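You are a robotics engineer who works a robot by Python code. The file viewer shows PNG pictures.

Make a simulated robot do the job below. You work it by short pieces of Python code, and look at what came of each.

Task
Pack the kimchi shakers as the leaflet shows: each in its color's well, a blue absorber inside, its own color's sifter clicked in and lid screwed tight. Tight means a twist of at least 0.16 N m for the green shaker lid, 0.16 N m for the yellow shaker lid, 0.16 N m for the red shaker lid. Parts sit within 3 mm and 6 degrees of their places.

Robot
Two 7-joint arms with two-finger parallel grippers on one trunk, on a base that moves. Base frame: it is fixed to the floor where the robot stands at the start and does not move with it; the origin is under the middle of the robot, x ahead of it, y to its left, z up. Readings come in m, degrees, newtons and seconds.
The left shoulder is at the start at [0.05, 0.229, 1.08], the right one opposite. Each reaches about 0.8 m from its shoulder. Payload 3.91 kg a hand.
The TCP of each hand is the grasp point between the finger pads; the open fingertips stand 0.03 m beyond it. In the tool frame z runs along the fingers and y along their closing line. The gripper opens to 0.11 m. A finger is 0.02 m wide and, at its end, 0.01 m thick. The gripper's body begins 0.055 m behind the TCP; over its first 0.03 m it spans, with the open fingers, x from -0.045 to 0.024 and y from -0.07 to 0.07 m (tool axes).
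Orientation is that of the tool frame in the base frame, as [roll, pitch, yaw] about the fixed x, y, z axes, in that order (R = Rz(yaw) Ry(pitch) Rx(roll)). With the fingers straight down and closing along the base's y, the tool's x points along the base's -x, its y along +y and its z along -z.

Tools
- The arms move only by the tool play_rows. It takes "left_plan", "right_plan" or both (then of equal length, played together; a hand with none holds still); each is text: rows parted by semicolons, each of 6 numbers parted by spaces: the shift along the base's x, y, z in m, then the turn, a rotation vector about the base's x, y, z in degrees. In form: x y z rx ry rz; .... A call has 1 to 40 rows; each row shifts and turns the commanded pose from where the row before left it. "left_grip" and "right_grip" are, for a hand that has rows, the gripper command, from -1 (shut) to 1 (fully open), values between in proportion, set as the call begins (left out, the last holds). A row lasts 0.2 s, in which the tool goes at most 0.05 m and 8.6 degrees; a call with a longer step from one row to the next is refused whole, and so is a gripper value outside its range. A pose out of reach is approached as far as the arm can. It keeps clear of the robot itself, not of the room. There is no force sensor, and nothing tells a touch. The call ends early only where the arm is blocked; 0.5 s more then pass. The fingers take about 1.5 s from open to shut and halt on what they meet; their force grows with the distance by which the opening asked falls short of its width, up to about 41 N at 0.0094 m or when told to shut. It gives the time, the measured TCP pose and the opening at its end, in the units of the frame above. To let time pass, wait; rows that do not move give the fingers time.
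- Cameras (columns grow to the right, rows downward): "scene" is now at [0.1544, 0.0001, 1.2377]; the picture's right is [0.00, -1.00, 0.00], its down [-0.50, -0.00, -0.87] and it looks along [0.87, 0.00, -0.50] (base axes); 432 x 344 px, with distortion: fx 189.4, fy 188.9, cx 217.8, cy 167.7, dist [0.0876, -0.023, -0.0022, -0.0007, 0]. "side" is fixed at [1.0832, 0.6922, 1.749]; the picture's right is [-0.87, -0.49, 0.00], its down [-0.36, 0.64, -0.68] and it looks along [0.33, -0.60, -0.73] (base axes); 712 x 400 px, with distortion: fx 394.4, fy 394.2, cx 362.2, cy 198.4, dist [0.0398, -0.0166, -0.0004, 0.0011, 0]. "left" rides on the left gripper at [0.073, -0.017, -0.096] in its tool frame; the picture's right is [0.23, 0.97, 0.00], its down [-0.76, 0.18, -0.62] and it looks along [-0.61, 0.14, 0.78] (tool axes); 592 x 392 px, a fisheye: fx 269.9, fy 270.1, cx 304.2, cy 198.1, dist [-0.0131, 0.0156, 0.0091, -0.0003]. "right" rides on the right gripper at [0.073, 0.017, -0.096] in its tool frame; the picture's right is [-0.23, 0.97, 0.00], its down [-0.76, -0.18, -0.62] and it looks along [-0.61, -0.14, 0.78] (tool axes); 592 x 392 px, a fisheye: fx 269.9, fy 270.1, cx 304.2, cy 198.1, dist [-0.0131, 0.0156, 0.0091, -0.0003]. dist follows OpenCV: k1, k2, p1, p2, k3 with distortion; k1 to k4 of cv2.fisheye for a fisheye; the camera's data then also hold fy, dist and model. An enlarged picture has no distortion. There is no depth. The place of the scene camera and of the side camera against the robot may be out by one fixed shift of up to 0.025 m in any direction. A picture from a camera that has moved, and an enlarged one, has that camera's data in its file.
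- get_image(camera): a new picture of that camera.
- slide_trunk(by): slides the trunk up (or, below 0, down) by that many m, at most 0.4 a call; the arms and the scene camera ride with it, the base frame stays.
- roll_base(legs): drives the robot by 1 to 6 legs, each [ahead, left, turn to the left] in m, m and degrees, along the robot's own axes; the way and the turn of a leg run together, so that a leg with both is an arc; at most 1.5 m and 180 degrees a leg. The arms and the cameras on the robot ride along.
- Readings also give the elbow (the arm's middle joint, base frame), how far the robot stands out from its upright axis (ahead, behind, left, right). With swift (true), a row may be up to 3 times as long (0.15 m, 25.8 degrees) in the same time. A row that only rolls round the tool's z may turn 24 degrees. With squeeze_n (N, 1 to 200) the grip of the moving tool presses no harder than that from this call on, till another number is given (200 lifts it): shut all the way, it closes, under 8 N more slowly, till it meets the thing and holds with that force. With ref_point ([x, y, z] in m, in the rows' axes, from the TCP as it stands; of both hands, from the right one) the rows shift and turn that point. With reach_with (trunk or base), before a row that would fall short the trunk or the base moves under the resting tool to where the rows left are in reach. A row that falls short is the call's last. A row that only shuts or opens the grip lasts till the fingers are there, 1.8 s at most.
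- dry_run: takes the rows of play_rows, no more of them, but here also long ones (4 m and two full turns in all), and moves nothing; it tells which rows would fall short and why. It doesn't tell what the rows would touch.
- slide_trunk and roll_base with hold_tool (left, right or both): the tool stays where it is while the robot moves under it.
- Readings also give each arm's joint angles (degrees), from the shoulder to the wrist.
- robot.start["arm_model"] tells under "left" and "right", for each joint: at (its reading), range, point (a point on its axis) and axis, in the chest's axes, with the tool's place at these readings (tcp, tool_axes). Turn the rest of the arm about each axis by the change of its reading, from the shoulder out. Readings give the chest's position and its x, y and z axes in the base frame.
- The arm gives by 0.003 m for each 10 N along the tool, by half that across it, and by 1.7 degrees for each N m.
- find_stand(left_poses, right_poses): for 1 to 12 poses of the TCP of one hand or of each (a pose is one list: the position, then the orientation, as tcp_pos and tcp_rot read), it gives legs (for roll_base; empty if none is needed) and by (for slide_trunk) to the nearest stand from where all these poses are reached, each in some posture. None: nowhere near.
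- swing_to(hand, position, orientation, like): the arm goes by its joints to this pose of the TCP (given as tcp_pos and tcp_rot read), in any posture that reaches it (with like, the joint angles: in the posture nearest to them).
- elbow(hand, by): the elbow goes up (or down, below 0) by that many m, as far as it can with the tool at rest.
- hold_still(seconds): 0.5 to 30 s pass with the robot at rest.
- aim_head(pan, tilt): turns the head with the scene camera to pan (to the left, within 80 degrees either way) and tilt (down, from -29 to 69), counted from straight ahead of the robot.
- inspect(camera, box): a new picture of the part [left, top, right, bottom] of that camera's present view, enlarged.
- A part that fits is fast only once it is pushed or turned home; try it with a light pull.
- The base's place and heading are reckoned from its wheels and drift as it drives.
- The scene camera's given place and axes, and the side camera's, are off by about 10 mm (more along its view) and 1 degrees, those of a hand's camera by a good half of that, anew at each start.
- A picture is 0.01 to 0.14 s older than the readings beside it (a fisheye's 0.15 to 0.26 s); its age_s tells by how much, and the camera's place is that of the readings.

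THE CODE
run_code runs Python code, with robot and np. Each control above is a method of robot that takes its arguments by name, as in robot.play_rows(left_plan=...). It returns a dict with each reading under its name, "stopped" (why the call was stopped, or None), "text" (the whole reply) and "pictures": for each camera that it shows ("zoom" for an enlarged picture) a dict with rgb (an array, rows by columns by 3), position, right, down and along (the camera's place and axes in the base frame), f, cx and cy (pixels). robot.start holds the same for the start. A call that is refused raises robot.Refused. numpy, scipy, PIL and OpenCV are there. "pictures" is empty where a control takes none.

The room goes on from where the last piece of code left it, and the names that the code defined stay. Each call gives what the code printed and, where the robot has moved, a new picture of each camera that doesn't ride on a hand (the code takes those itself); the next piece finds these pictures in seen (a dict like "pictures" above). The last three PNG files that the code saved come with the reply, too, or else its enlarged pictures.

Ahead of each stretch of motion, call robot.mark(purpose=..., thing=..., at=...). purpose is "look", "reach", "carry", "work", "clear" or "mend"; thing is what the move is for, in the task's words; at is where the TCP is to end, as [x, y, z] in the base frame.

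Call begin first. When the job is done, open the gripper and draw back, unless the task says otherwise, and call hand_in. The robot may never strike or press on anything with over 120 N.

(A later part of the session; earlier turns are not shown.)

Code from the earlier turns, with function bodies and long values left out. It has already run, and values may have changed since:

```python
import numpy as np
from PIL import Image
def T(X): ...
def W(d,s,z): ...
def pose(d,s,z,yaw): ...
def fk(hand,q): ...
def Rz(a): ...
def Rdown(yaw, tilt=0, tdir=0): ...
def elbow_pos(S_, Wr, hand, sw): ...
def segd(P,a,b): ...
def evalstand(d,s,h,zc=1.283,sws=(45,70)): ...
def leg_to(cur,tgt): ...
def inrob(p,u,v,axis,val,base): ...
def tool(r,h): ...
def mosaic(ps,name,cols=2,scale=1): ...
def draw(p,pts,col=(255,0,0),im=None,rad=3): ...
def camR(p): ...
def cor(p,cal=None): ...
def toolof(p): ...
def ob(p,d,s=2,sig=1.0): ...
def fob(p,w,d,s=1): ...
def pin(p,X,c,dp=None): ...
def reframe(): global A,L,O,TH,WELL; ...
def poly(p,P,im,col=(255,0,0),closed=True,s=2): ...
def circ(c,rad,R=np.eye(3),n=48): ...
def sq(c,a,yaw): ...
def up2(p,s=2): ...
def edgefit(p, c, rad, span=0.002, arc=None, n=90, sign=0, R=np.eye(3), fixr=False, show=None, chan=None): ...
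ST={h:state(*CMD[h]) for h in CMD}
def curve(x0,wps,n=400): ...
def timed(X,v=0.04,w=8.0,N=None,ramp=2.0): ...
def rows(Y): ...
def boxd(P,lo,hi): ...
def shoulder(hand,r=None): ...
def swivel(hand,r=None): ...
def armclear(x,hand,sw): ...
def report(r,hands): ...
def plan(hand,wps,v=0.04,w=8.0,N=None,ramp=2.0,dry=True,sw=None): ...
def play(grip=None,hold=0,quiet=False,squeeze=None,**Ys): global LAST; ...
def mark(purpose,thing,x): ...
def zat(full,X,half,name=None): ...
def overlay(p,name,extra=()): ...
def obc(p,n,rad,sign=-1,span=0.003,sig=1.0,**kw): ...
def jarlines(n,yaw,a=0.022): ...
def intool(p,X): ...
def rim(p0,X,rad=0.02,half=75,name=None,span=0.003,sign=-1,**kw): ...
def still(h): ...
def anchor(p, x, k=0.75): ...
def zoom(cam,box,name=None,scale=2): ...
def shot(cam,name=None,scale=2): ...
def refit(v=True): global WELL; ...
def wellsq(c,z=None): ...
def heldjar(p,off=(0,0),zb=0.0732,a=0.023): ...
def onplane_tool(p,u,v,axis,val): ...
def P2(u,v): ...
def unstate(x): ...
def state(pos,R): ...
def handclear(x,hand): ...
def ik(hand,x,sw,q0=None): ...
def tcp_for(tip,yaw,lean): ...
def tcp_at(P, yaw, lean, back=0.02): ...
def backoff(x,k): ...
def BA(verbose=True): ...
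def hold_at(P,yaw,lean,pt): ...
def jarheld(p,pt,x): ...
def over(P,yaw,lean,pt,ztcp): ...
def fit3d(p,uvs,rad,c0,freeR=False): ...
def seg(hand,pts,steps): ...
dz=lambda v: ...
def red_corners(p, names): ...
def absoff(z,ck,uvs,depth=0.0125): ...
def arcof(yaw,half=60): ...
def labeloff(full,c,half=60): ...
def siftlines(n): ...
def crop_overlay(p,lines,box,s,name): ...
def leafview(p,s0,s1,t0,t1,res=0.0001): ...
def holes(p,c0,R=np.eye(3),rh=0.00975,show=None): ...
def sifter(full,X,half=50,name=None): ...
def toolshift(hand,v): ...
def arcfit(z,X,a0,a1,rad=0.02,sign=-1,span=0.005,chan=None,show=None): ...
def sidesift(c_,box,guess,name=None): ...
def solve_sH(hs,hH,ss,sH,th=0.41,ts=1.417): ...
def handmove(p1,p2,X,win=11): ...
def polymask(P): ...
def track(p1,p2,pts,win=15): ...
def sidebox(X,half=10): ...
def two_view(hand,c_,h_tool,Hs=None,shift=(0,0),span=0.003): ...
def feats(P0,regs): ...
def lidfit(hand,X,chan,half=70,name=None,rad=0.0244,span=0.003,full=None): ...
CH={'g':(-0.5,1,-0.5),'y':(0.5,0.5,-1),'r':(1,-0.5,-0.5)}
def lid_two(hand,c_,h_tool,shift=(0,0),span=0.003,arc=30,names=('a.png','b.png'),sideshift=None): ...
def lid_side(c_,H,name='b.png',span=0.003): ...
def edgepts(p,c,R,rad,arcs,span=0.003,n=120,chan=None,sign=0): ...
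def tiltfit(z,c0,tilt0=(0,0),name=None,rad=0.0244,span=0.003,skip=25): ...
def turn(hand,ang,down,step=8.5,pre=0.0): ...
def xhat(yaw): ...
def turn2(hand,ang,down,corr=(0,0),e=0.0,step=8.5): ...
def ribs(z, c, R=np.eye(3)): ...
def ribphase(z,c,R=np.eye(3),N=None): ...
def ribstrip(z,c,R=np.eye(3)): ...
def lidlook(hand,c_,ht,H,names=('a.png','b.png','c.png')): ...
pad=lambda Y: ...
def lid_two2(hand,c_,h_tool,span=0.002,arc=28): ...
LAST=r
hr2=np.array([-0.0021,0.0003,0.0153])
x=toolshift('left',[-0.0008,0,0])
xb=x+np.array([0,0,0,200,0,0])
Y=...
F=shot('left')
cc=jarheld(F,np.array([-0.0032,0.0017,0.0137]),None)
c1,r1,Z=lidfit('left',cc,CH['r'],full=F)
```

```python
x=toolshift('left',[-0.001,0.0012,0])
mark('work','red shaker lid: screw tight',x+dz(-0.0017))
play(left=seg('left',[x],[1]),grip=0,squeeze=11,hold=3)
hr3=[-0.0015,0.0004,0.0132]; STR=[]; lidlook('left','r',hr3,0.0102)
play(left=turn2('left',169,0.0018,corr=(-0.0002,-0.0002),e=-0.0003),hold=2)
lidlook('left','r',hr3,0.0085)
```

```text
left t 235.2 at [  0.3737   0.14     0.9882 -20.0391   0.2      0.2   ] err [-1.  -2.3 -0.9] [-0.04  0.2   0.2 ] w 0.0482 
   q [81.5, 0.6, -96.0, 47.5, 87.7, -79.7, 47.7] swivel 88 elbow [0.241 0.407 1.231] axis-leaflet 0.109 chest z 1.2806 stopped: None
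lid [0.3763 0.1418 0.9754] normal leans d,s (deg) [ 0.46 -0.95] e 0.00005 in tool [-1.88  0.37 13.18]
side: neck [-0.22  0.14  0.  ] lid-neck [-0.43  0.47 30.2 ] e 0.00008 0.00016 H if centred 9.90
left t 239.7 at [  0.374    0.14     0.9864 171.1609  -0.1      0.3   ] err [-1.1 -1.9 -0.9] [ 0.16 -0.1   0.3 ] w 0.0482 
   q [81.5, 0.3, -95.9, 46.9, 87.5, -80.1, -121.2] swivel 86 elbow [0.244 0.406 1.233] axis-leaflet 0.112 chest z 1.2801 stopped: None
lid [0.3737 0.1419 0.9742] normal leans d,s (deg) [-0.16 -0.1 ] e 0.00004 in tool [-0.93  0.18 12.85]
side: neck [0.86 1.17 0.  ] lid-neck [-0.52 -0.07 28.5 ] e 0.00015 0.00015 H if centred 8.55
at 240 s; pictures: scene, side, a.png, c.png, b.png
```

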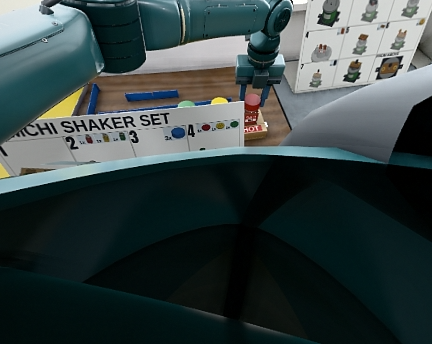

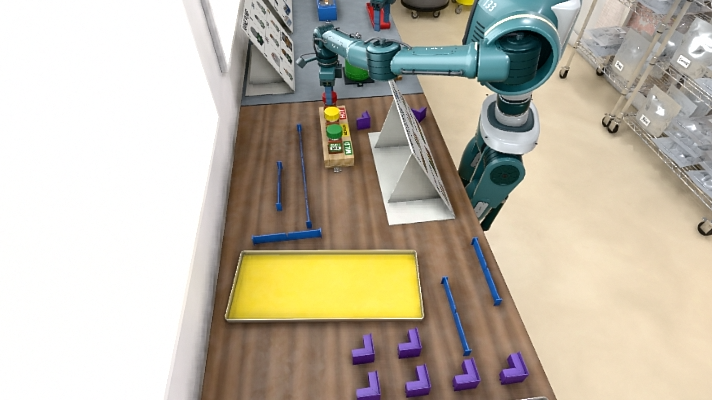

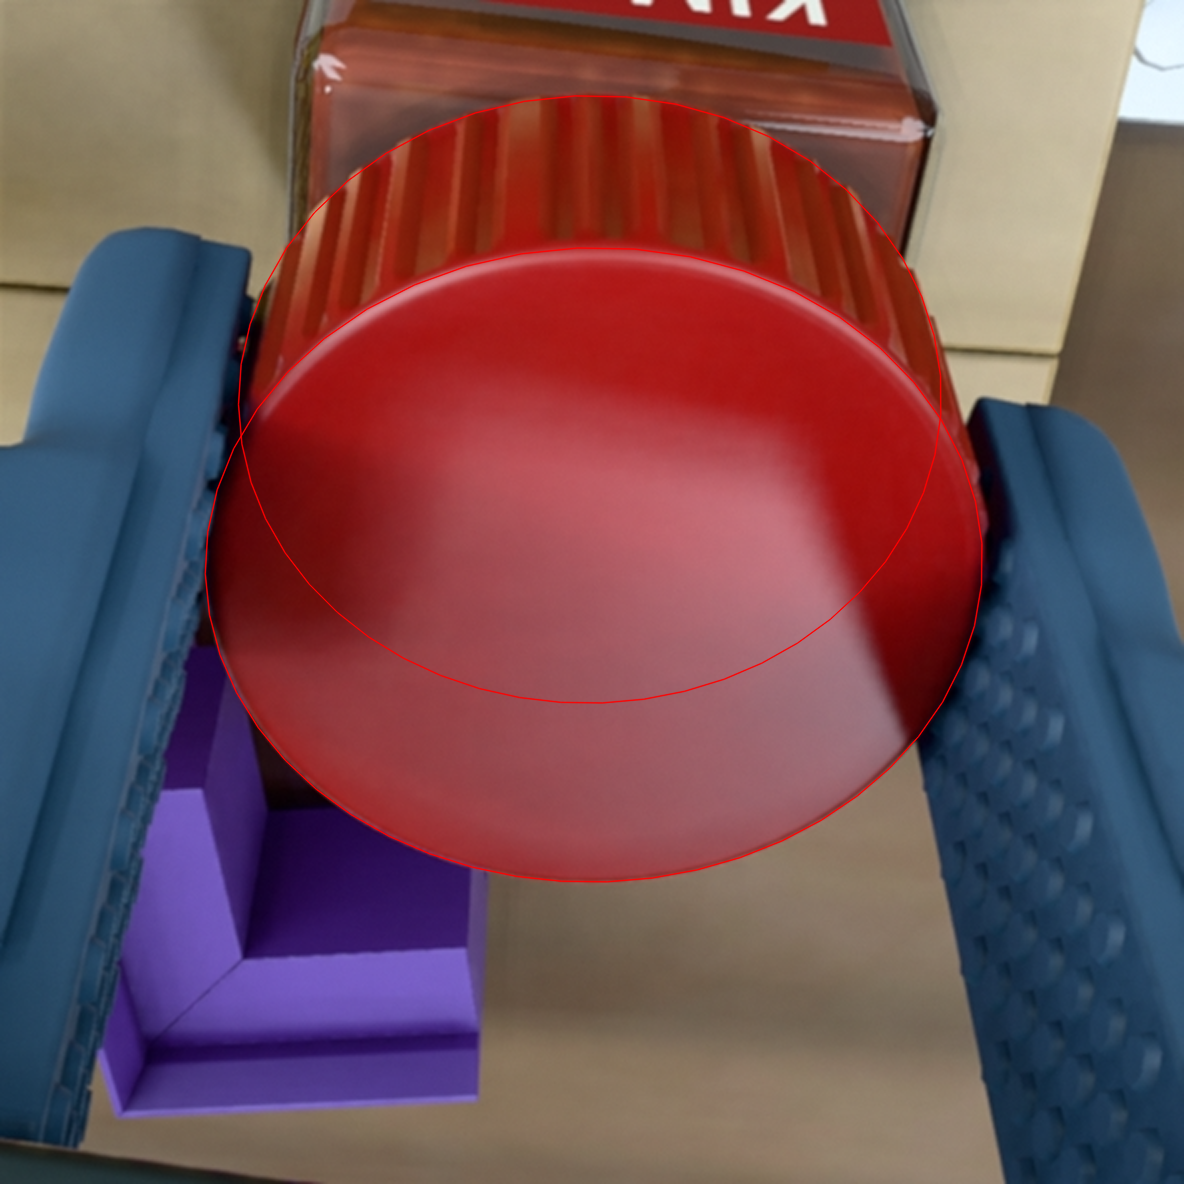

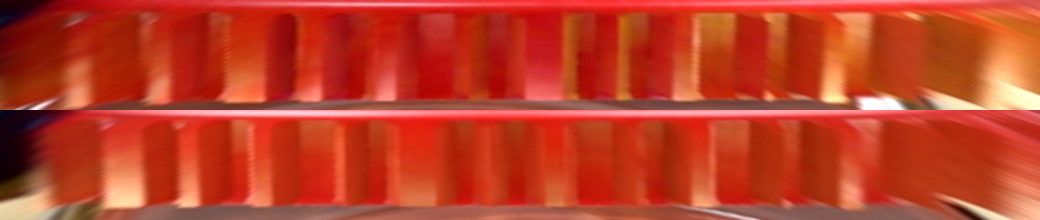

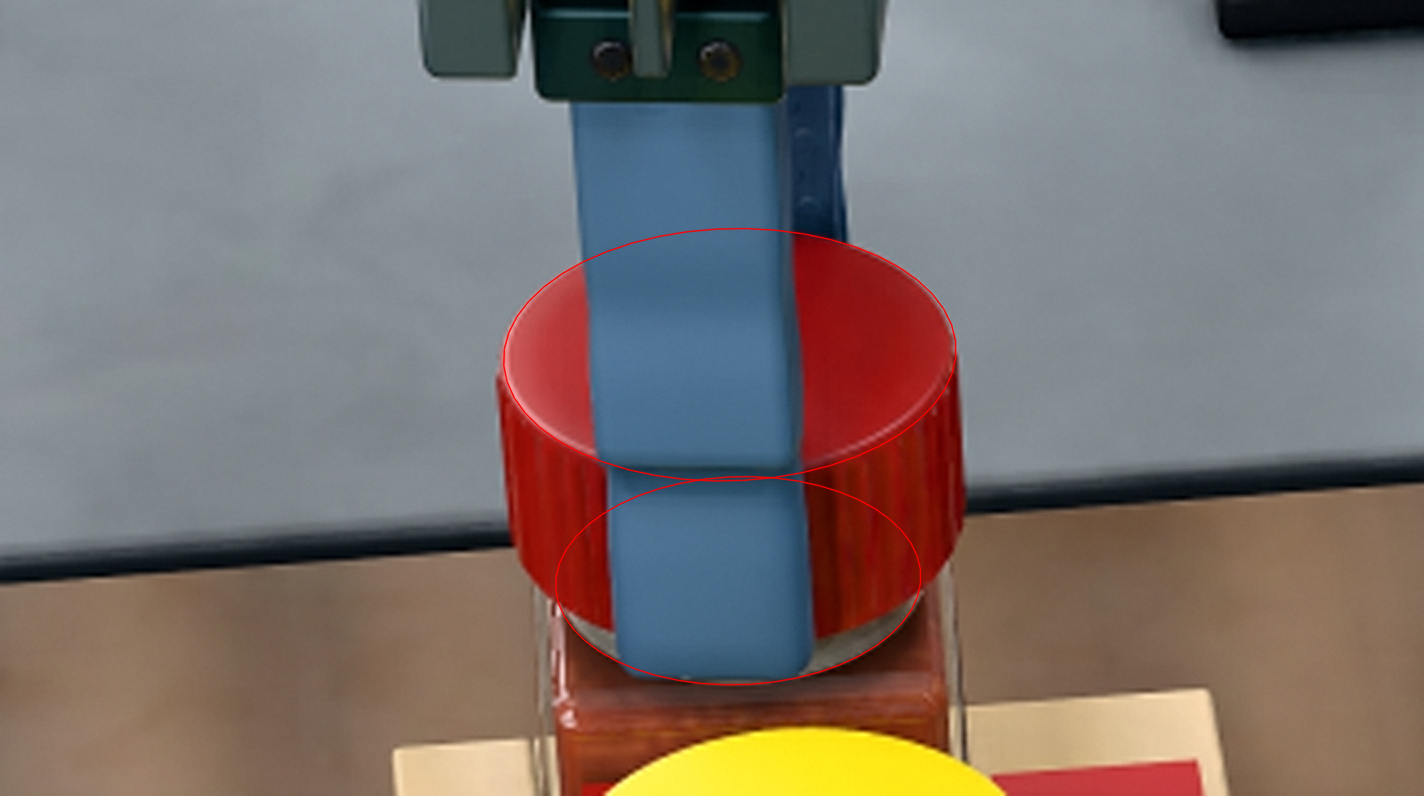

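```python
La=shot('left'); Za=[zoom('left',b) for b in ([150,20,260,130],[340,20,450,130])]; r_a=LAST
mark('clear','red shaker lid',ST['left']+dz(0.05))
play(left=still('left'),grip=0.068,hold=2)
Lb=shot('left'); Zb=[zoom('left',b) for b in ([150,20,260,130],[340,20,450,130])]
print(r_a['left_joint angles'],LAST['left_joint angles'],r_a['left_tcp_rot'],LAST['left_tcp_rot'])
Image.fromarray(up2(La)).save('a.png'); Image.fromarray(up2(Lb)).save('b.png')
```

```text
left t 240.9 at [  0.3735   0.1399   0.9868 170.6609  -0.1      0.3   ] err [-1.6 -2.  -0.5] [-0.34 -0.1   0.3 ] w 0.0684 
   q [81.4, 0.2, -96.0, 46.9, 87.5, -80.0, -121.7] swivel 90 elbow [0.244 0.407 1.228] axis-leaflet 0.108 chest z 1.2801 stopped: None
[81.5, 0.3, -95.9, 46.9, 87.5, -80.1, -121.2] [81.4, 0.2, -96.0, 46.9, 87.5, -80.0, -121.7] [-179.7, -0.1, 29.7] [-179.7, -0.1, 29.2]
at 241 s; pictures: scene, side, a.png, b.png
```

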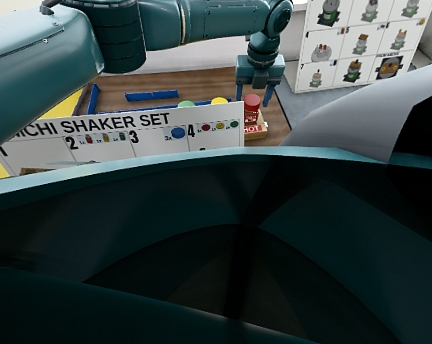

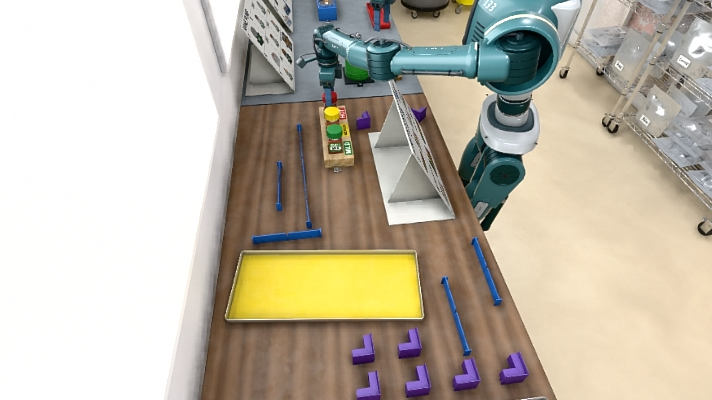

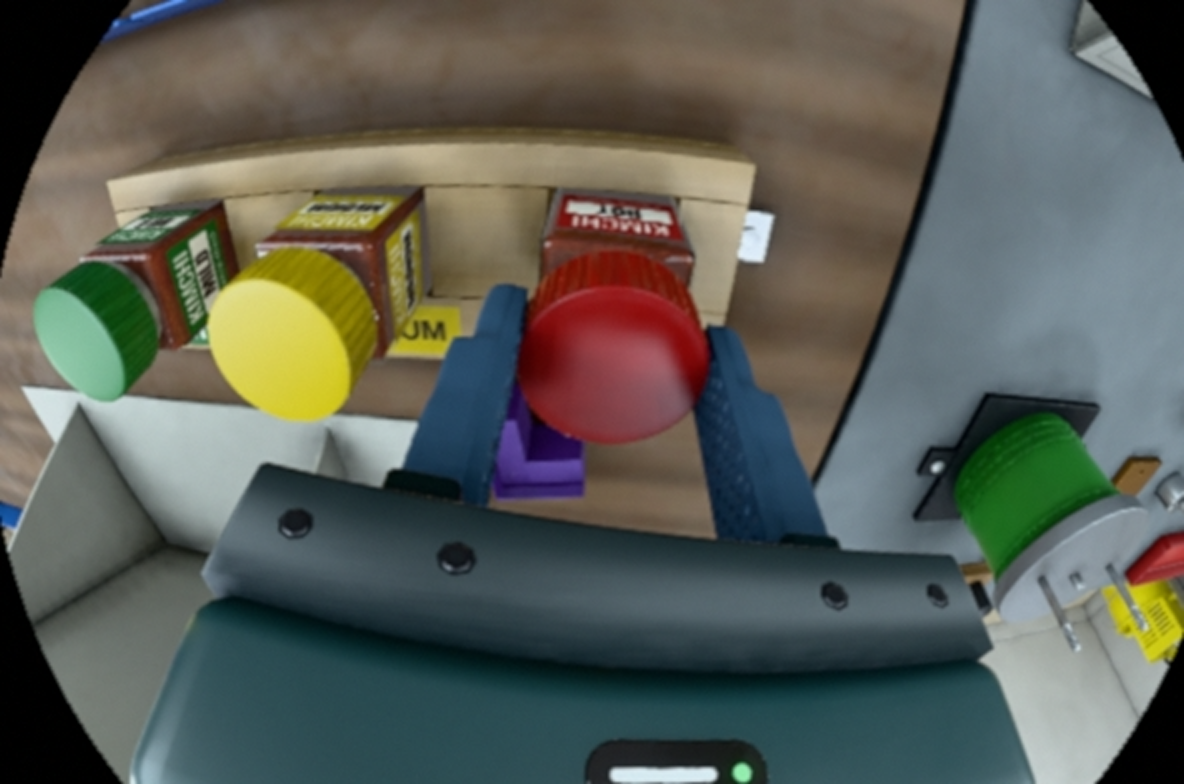

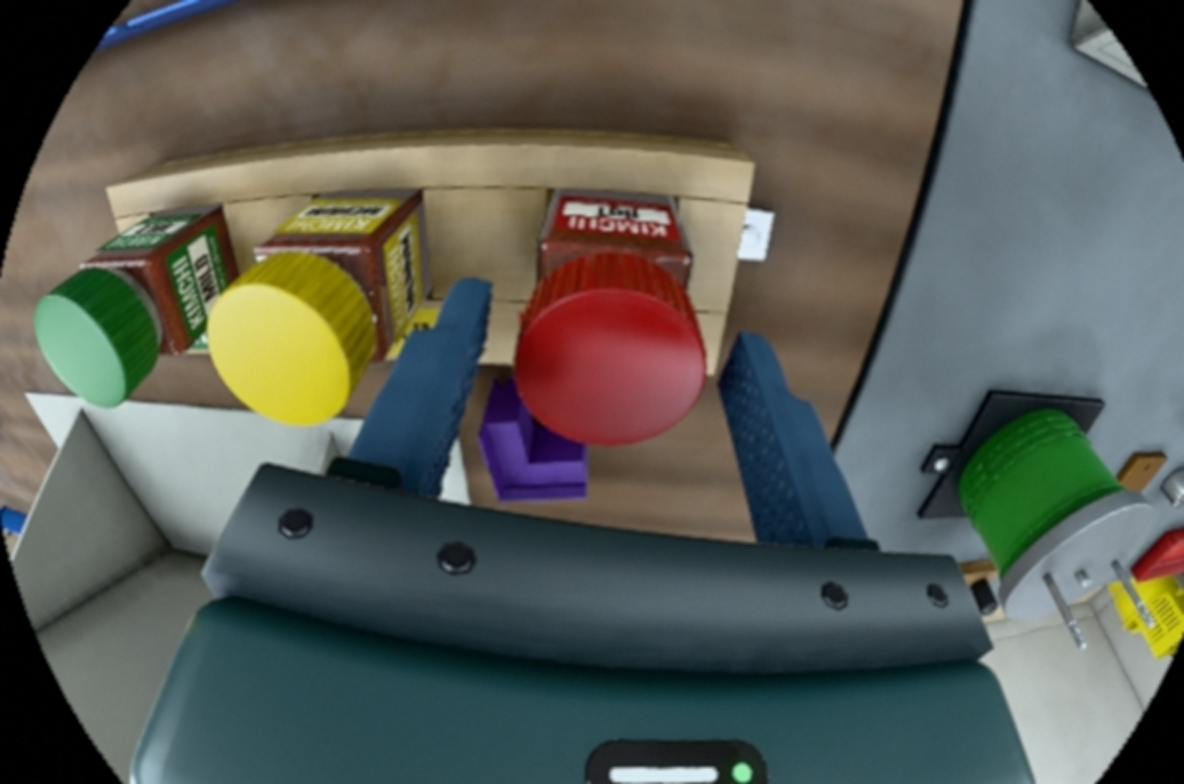

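```python
print(ST['left'], ST['right'])
x=np.array(ST['left'],float)
print(x)
```

```text
[   0.3751    0.1419    0.9873 -189.        0.        0.    ] [   0.1605   -0.0995    1.12   -214.        0.        0.    ]
[   0.3751    0.1419    0.9873 -189.        0.        0.    ]
at 241 s; pictures: none, as the robot has not moved
```

```python
x=np.array(ST['left'],float)
for end in [(0.39,0.30,1.12,-189,0,0),(0.39,0.45,1.12,-189,0,0),(0.40,0.20,1.12,-189,0,0),(0.385,0.142,1.11,-189,0,0)]:
    print(end)
    YL=plan('left',[x+np.array([0,0,0.03,0,0,0]),x+np.array([0,0,0.06,0,0,0]),np.array(end,float)],v=0.04)
    print(np.round(YL,3))
```

```text
(0.39, 0.3, 1.12, -189, 0, 0)
plan left 8 rows; hand-leaflet 0.123 arm axis-leaflet 0.108 every row is in reach
[[   0.375    0.142    0.987 -189.       0.       0.   ]
 [   0.375    0.142    0.997 -189.       0.       0.   ]
 [   0.375    0.142    1.027 -189.       0.       0.   ]
 [   0.378    0.168    1.054 -189.       0.       0.   ]
 [   0.381    0.203    1.073 -189.       0.       0.   ]
 [   0.384    0.238    1.091 -189.       0.       0.   ]
 [   0.387    0.272    1.107 -189.       0.       0.   ]
 [   0.389    0.293    1.117 -189.       0.       0.   ]
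 [   0.39     0.3      1.12  -189.       0.       0.   ]]
(0.39, 0.45, 1.12, -189, 0, 0)
plan left 12 rows; hand-leaflet 0.116 arm axis-leaflet 0.108 every row is in reach
[[   0.375    0.142    0.987 -189.       0.       0.   ]
 [   0.375    0.142    0.997 -189.       0.       0.   ]
 [   0.375    0.142    1.025 -189.       0.       0.   ]
 [   0.376    0.168    1.046 -189.       0.       0.   ]
 [   0.378    0.204    1.058 -189.       0.       0.   ]
 [   0.38     0.241    1.068 -189.       0.       0.   ]
 [   0.382    0.277    1.077 -189.       0.       0.   ]
 [   0.383    0.313    1.087 -189.       0.       0.   ]
 [   0.385    0.35     1.096 -189.       0.       0.   ]
 [   0.387    0.387    1.105 -189.       0.       0.   ]
 [   0.389    0.422    1.113 -189.       0.       0.   ]
 [   0.39     0.443    1.118 -189.       0.       0.   ]
 [   0.39     0.45     1.12  -189.       0.       0.   ]]
(0.4, 0.2, 1.12, -189, 0, 0)
plan left 7 rows; hand-leaflet 0.126 arm axis-leaflet 0.108 every row is in reach
[[   0.375    0.142    0.987 -189.       0.       0.   ]
 [   0.375    0.142    0.995 -189.       0.       0.   ]
 [   0.375    0.142    1.02  -189.       0.       0.   ]
 [   0.378    0.149    1.05  -189.       0.       0.   ]
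 [   0.386    0.167    1.077 -189.       0.       0.   ]
 [   0.394    0.185    1.101 -189.       0.       0.   ]
 [   0.398    0.196    1.115 -189.       0.       0.   ]
 [   0.4      0.2      1.12  -189.       0.       0.   ]]
(0.385, 0.142, 1.11, -189, 0, 0)
plan left 6 rows; hand-leaflet 0.126 arm axis-leaflet 0.108 every row is in reach
[[   0.375    0.142    0.987 -189.       0.       0.   ]
 [   0.375    0.142    0.996 -189.       0.       0.   ]
 [   0.375    0.142    1.02  -189.       0.       0.   ]
 [   0.377    0.142    1.053 -189.       0.       0.   ]
 [   0.381    0.142    1.085 -189.       0.       0.   ]
 [   0.384    0.142    1.104 -189.       0.       0.   ]
 [   0.385    0.142    1.11  -189.       0.       0.   ]]
at 241 s; pictures: scene, side
```

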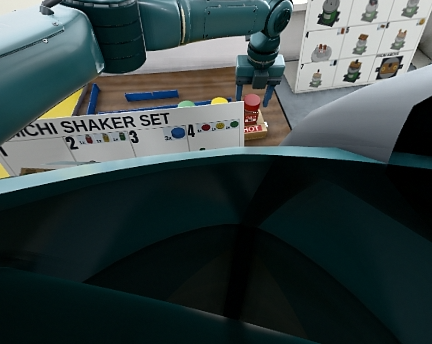

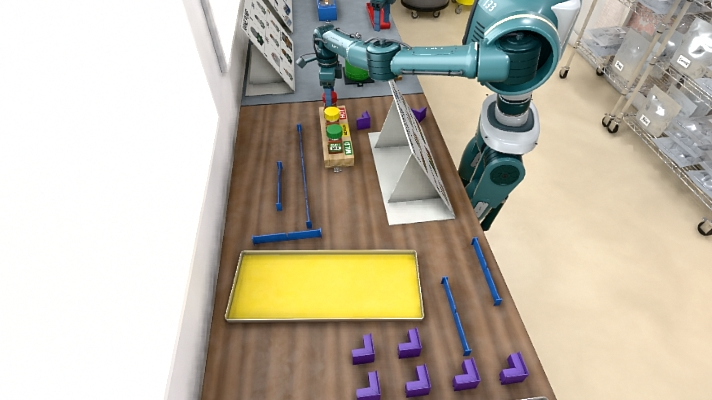

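```python
x=np.array(ST['left'],float)
end=np.array((0.385,0.142,1.14,-189,0,0),float)
YL=plan('left',[x+np.array([0,0,0.03,0,0,0]),x+np.array([0,0,0.06,0,0,0]),end],v=0.04)
mark('clear','red shaker lid',end)
r=play(left=YL)
print(ST['left'])
zoom('side',[300,85,375,175],'a.png')
shot('left','b.png')
```

```text
plan left 7 rows; hand-leaflet 0.126 arm axis-leaflet 0.108 every row is in reach
left t 242.7 at [  0.3845   0.1425   1.1395 170.6609  -0.1      0.3   ] err [-0.5  0.5 -0.5] [-0.34 -0.1   0.3 ] w 0.0684 
   q [95.5, 1.1, -90.5, 47.6, 94.1, -93.6, -122.5] swivel 88 elbow [0.247 0.409 1.31 ] axis-leaflet 0.182 chest z 1.281 stopped: None
[   0.385    0.142    1.14  -189.       0.       0.   ]
at 243 s; pictures: scene, side, a.png, b.png
```

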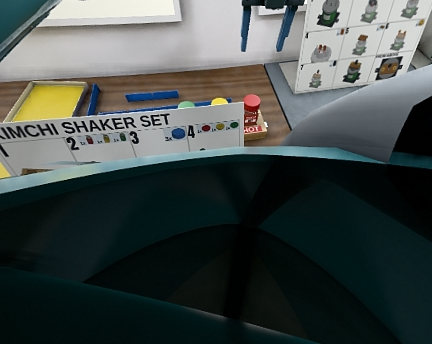

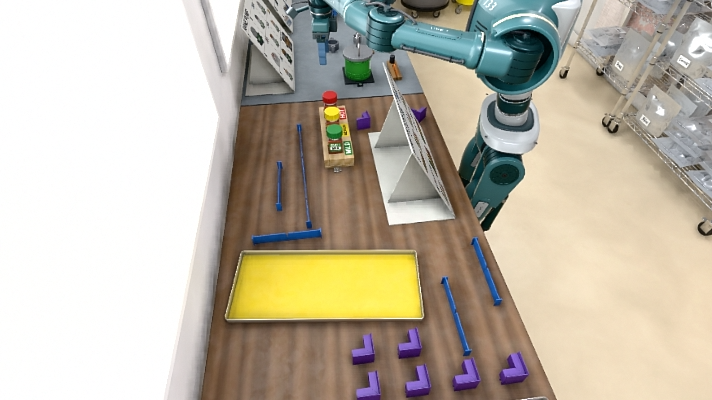

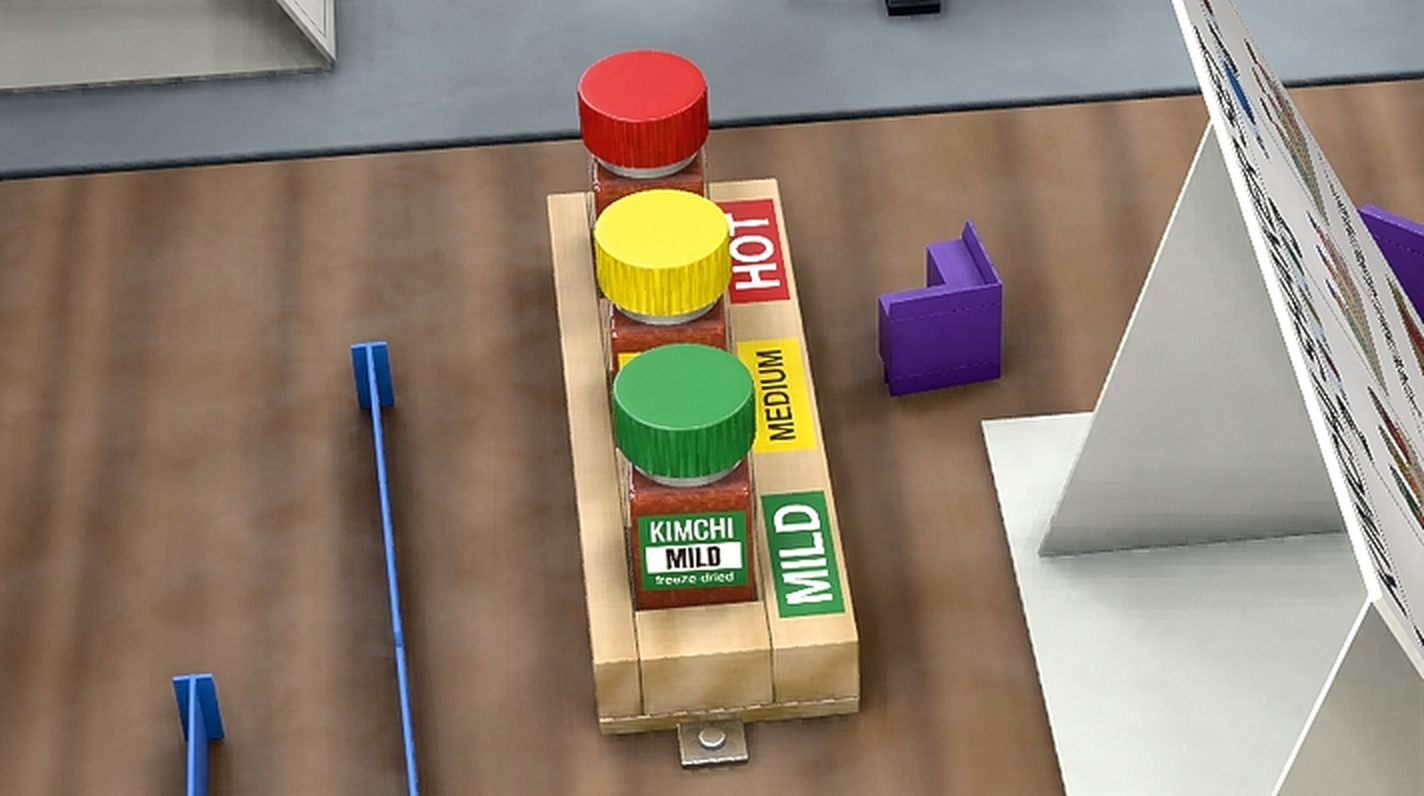

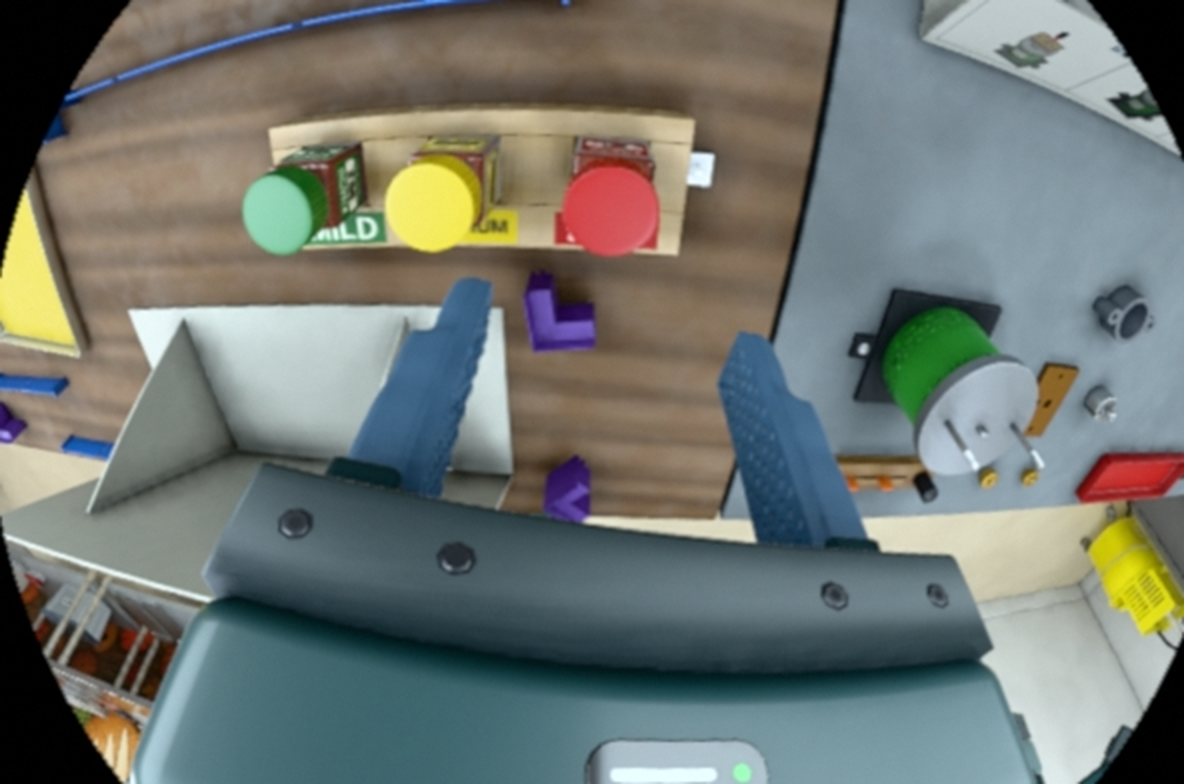

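```python
from PIL import Image
s0=robot.start['pictures']['side']['rgb']; s1=robot.get_image(camera='side')['pictures']['side']['rgb']
im=np.concatenate([s0,s1],0)
Image.fromarray(im.astype(np.uint8)).resize((1424,1600),Image.LANCZOS).save('a.png')
zoom('scene',[165,80,285,150],'b.png')
```

```text
at 243 s; pictures: a.png, b.png
```

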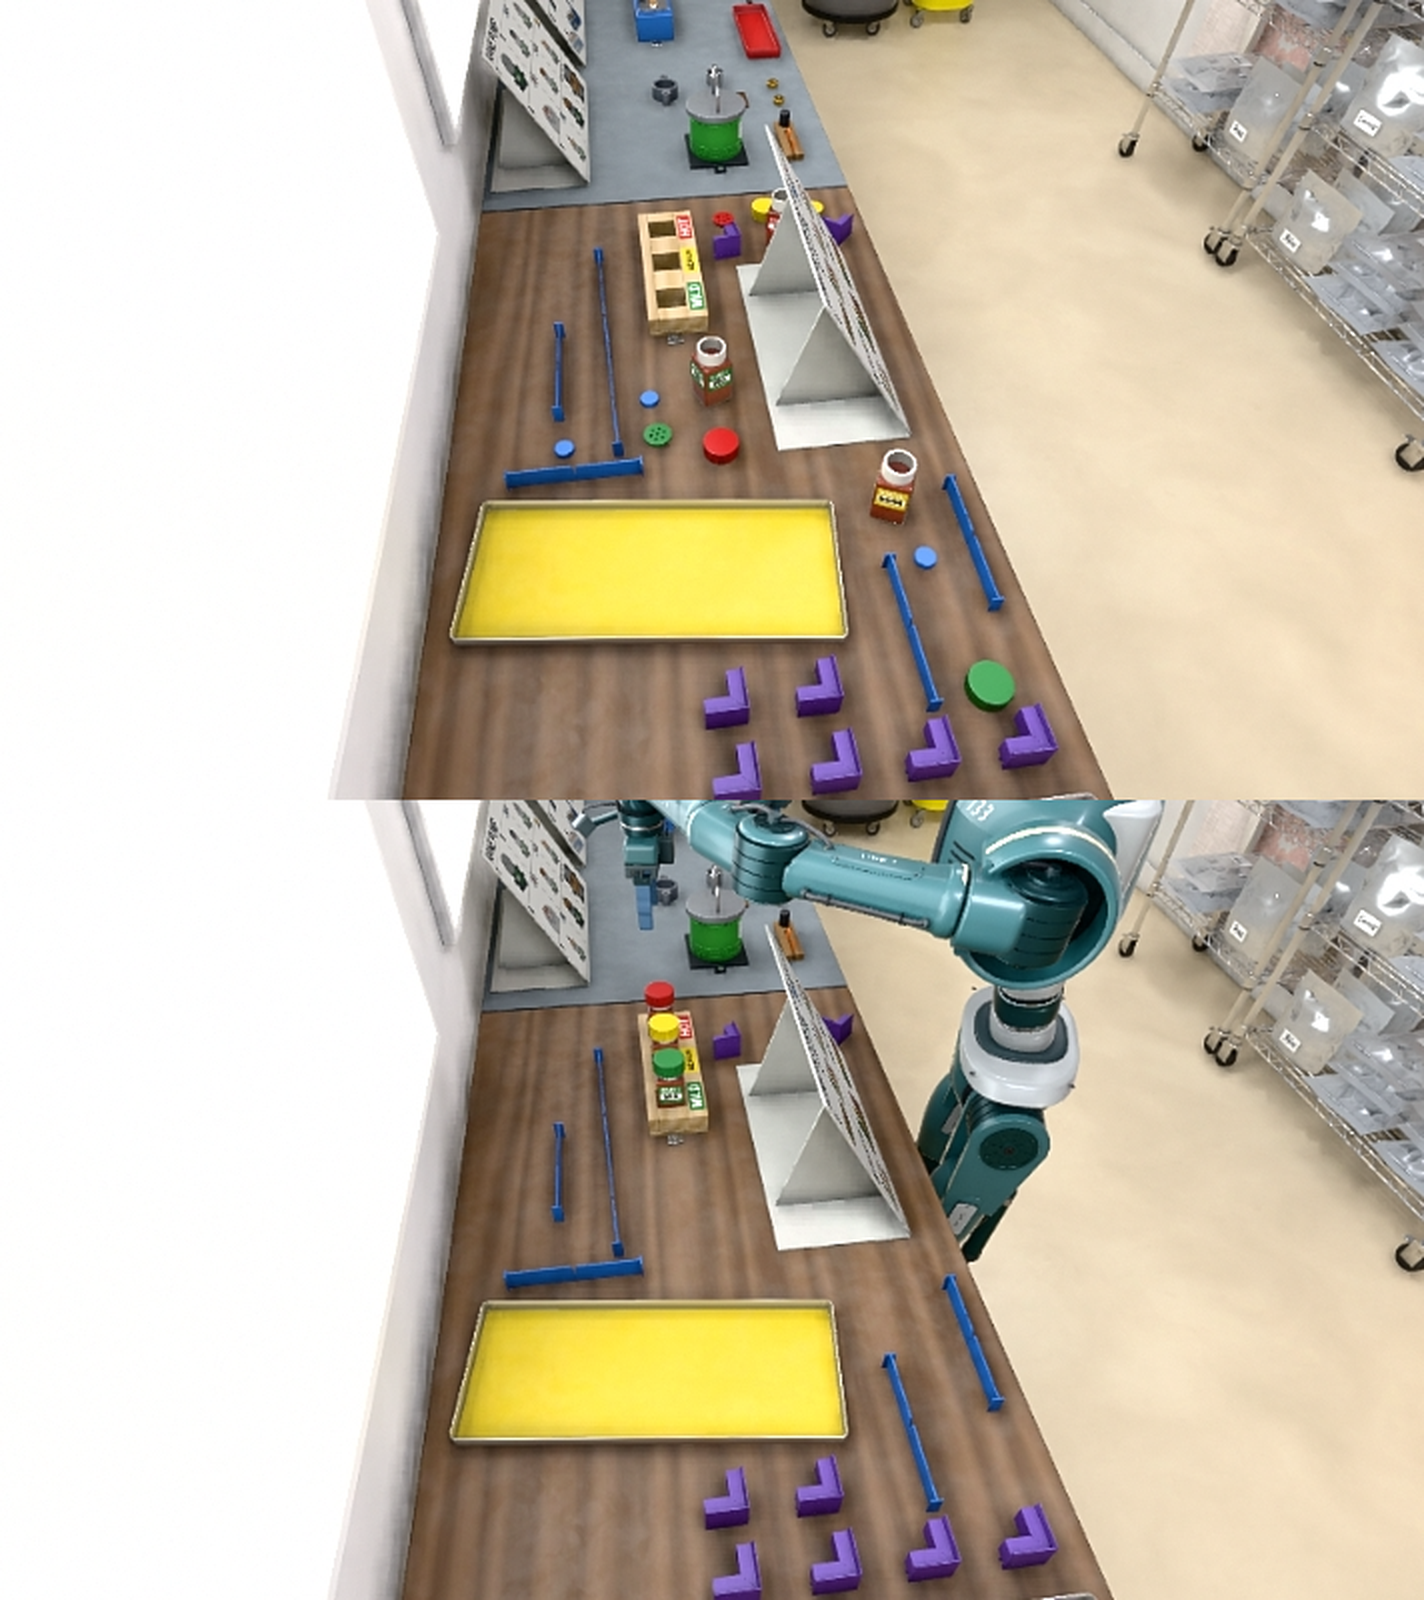

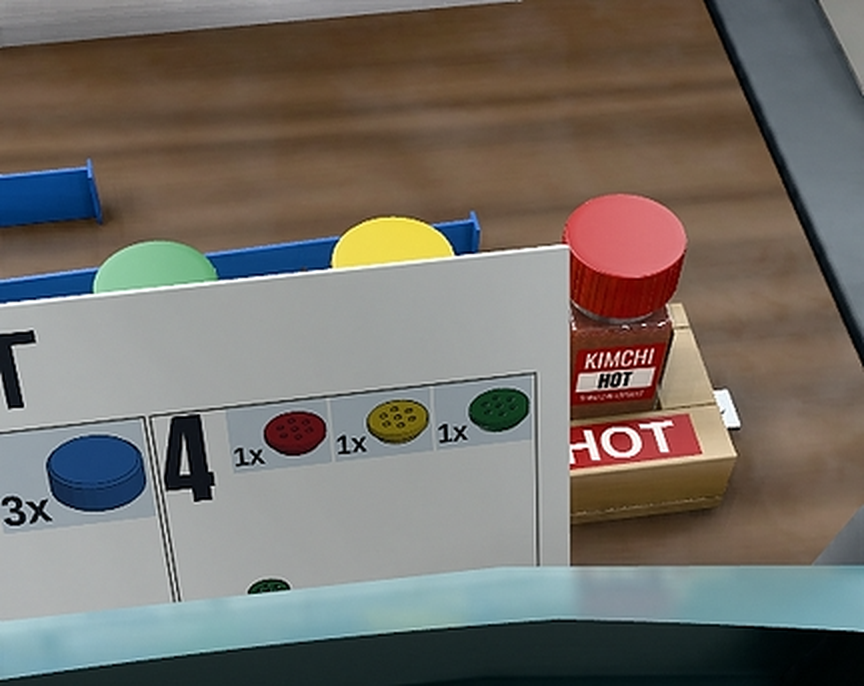

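Request:
hand_in()

```text
Handed in.
```

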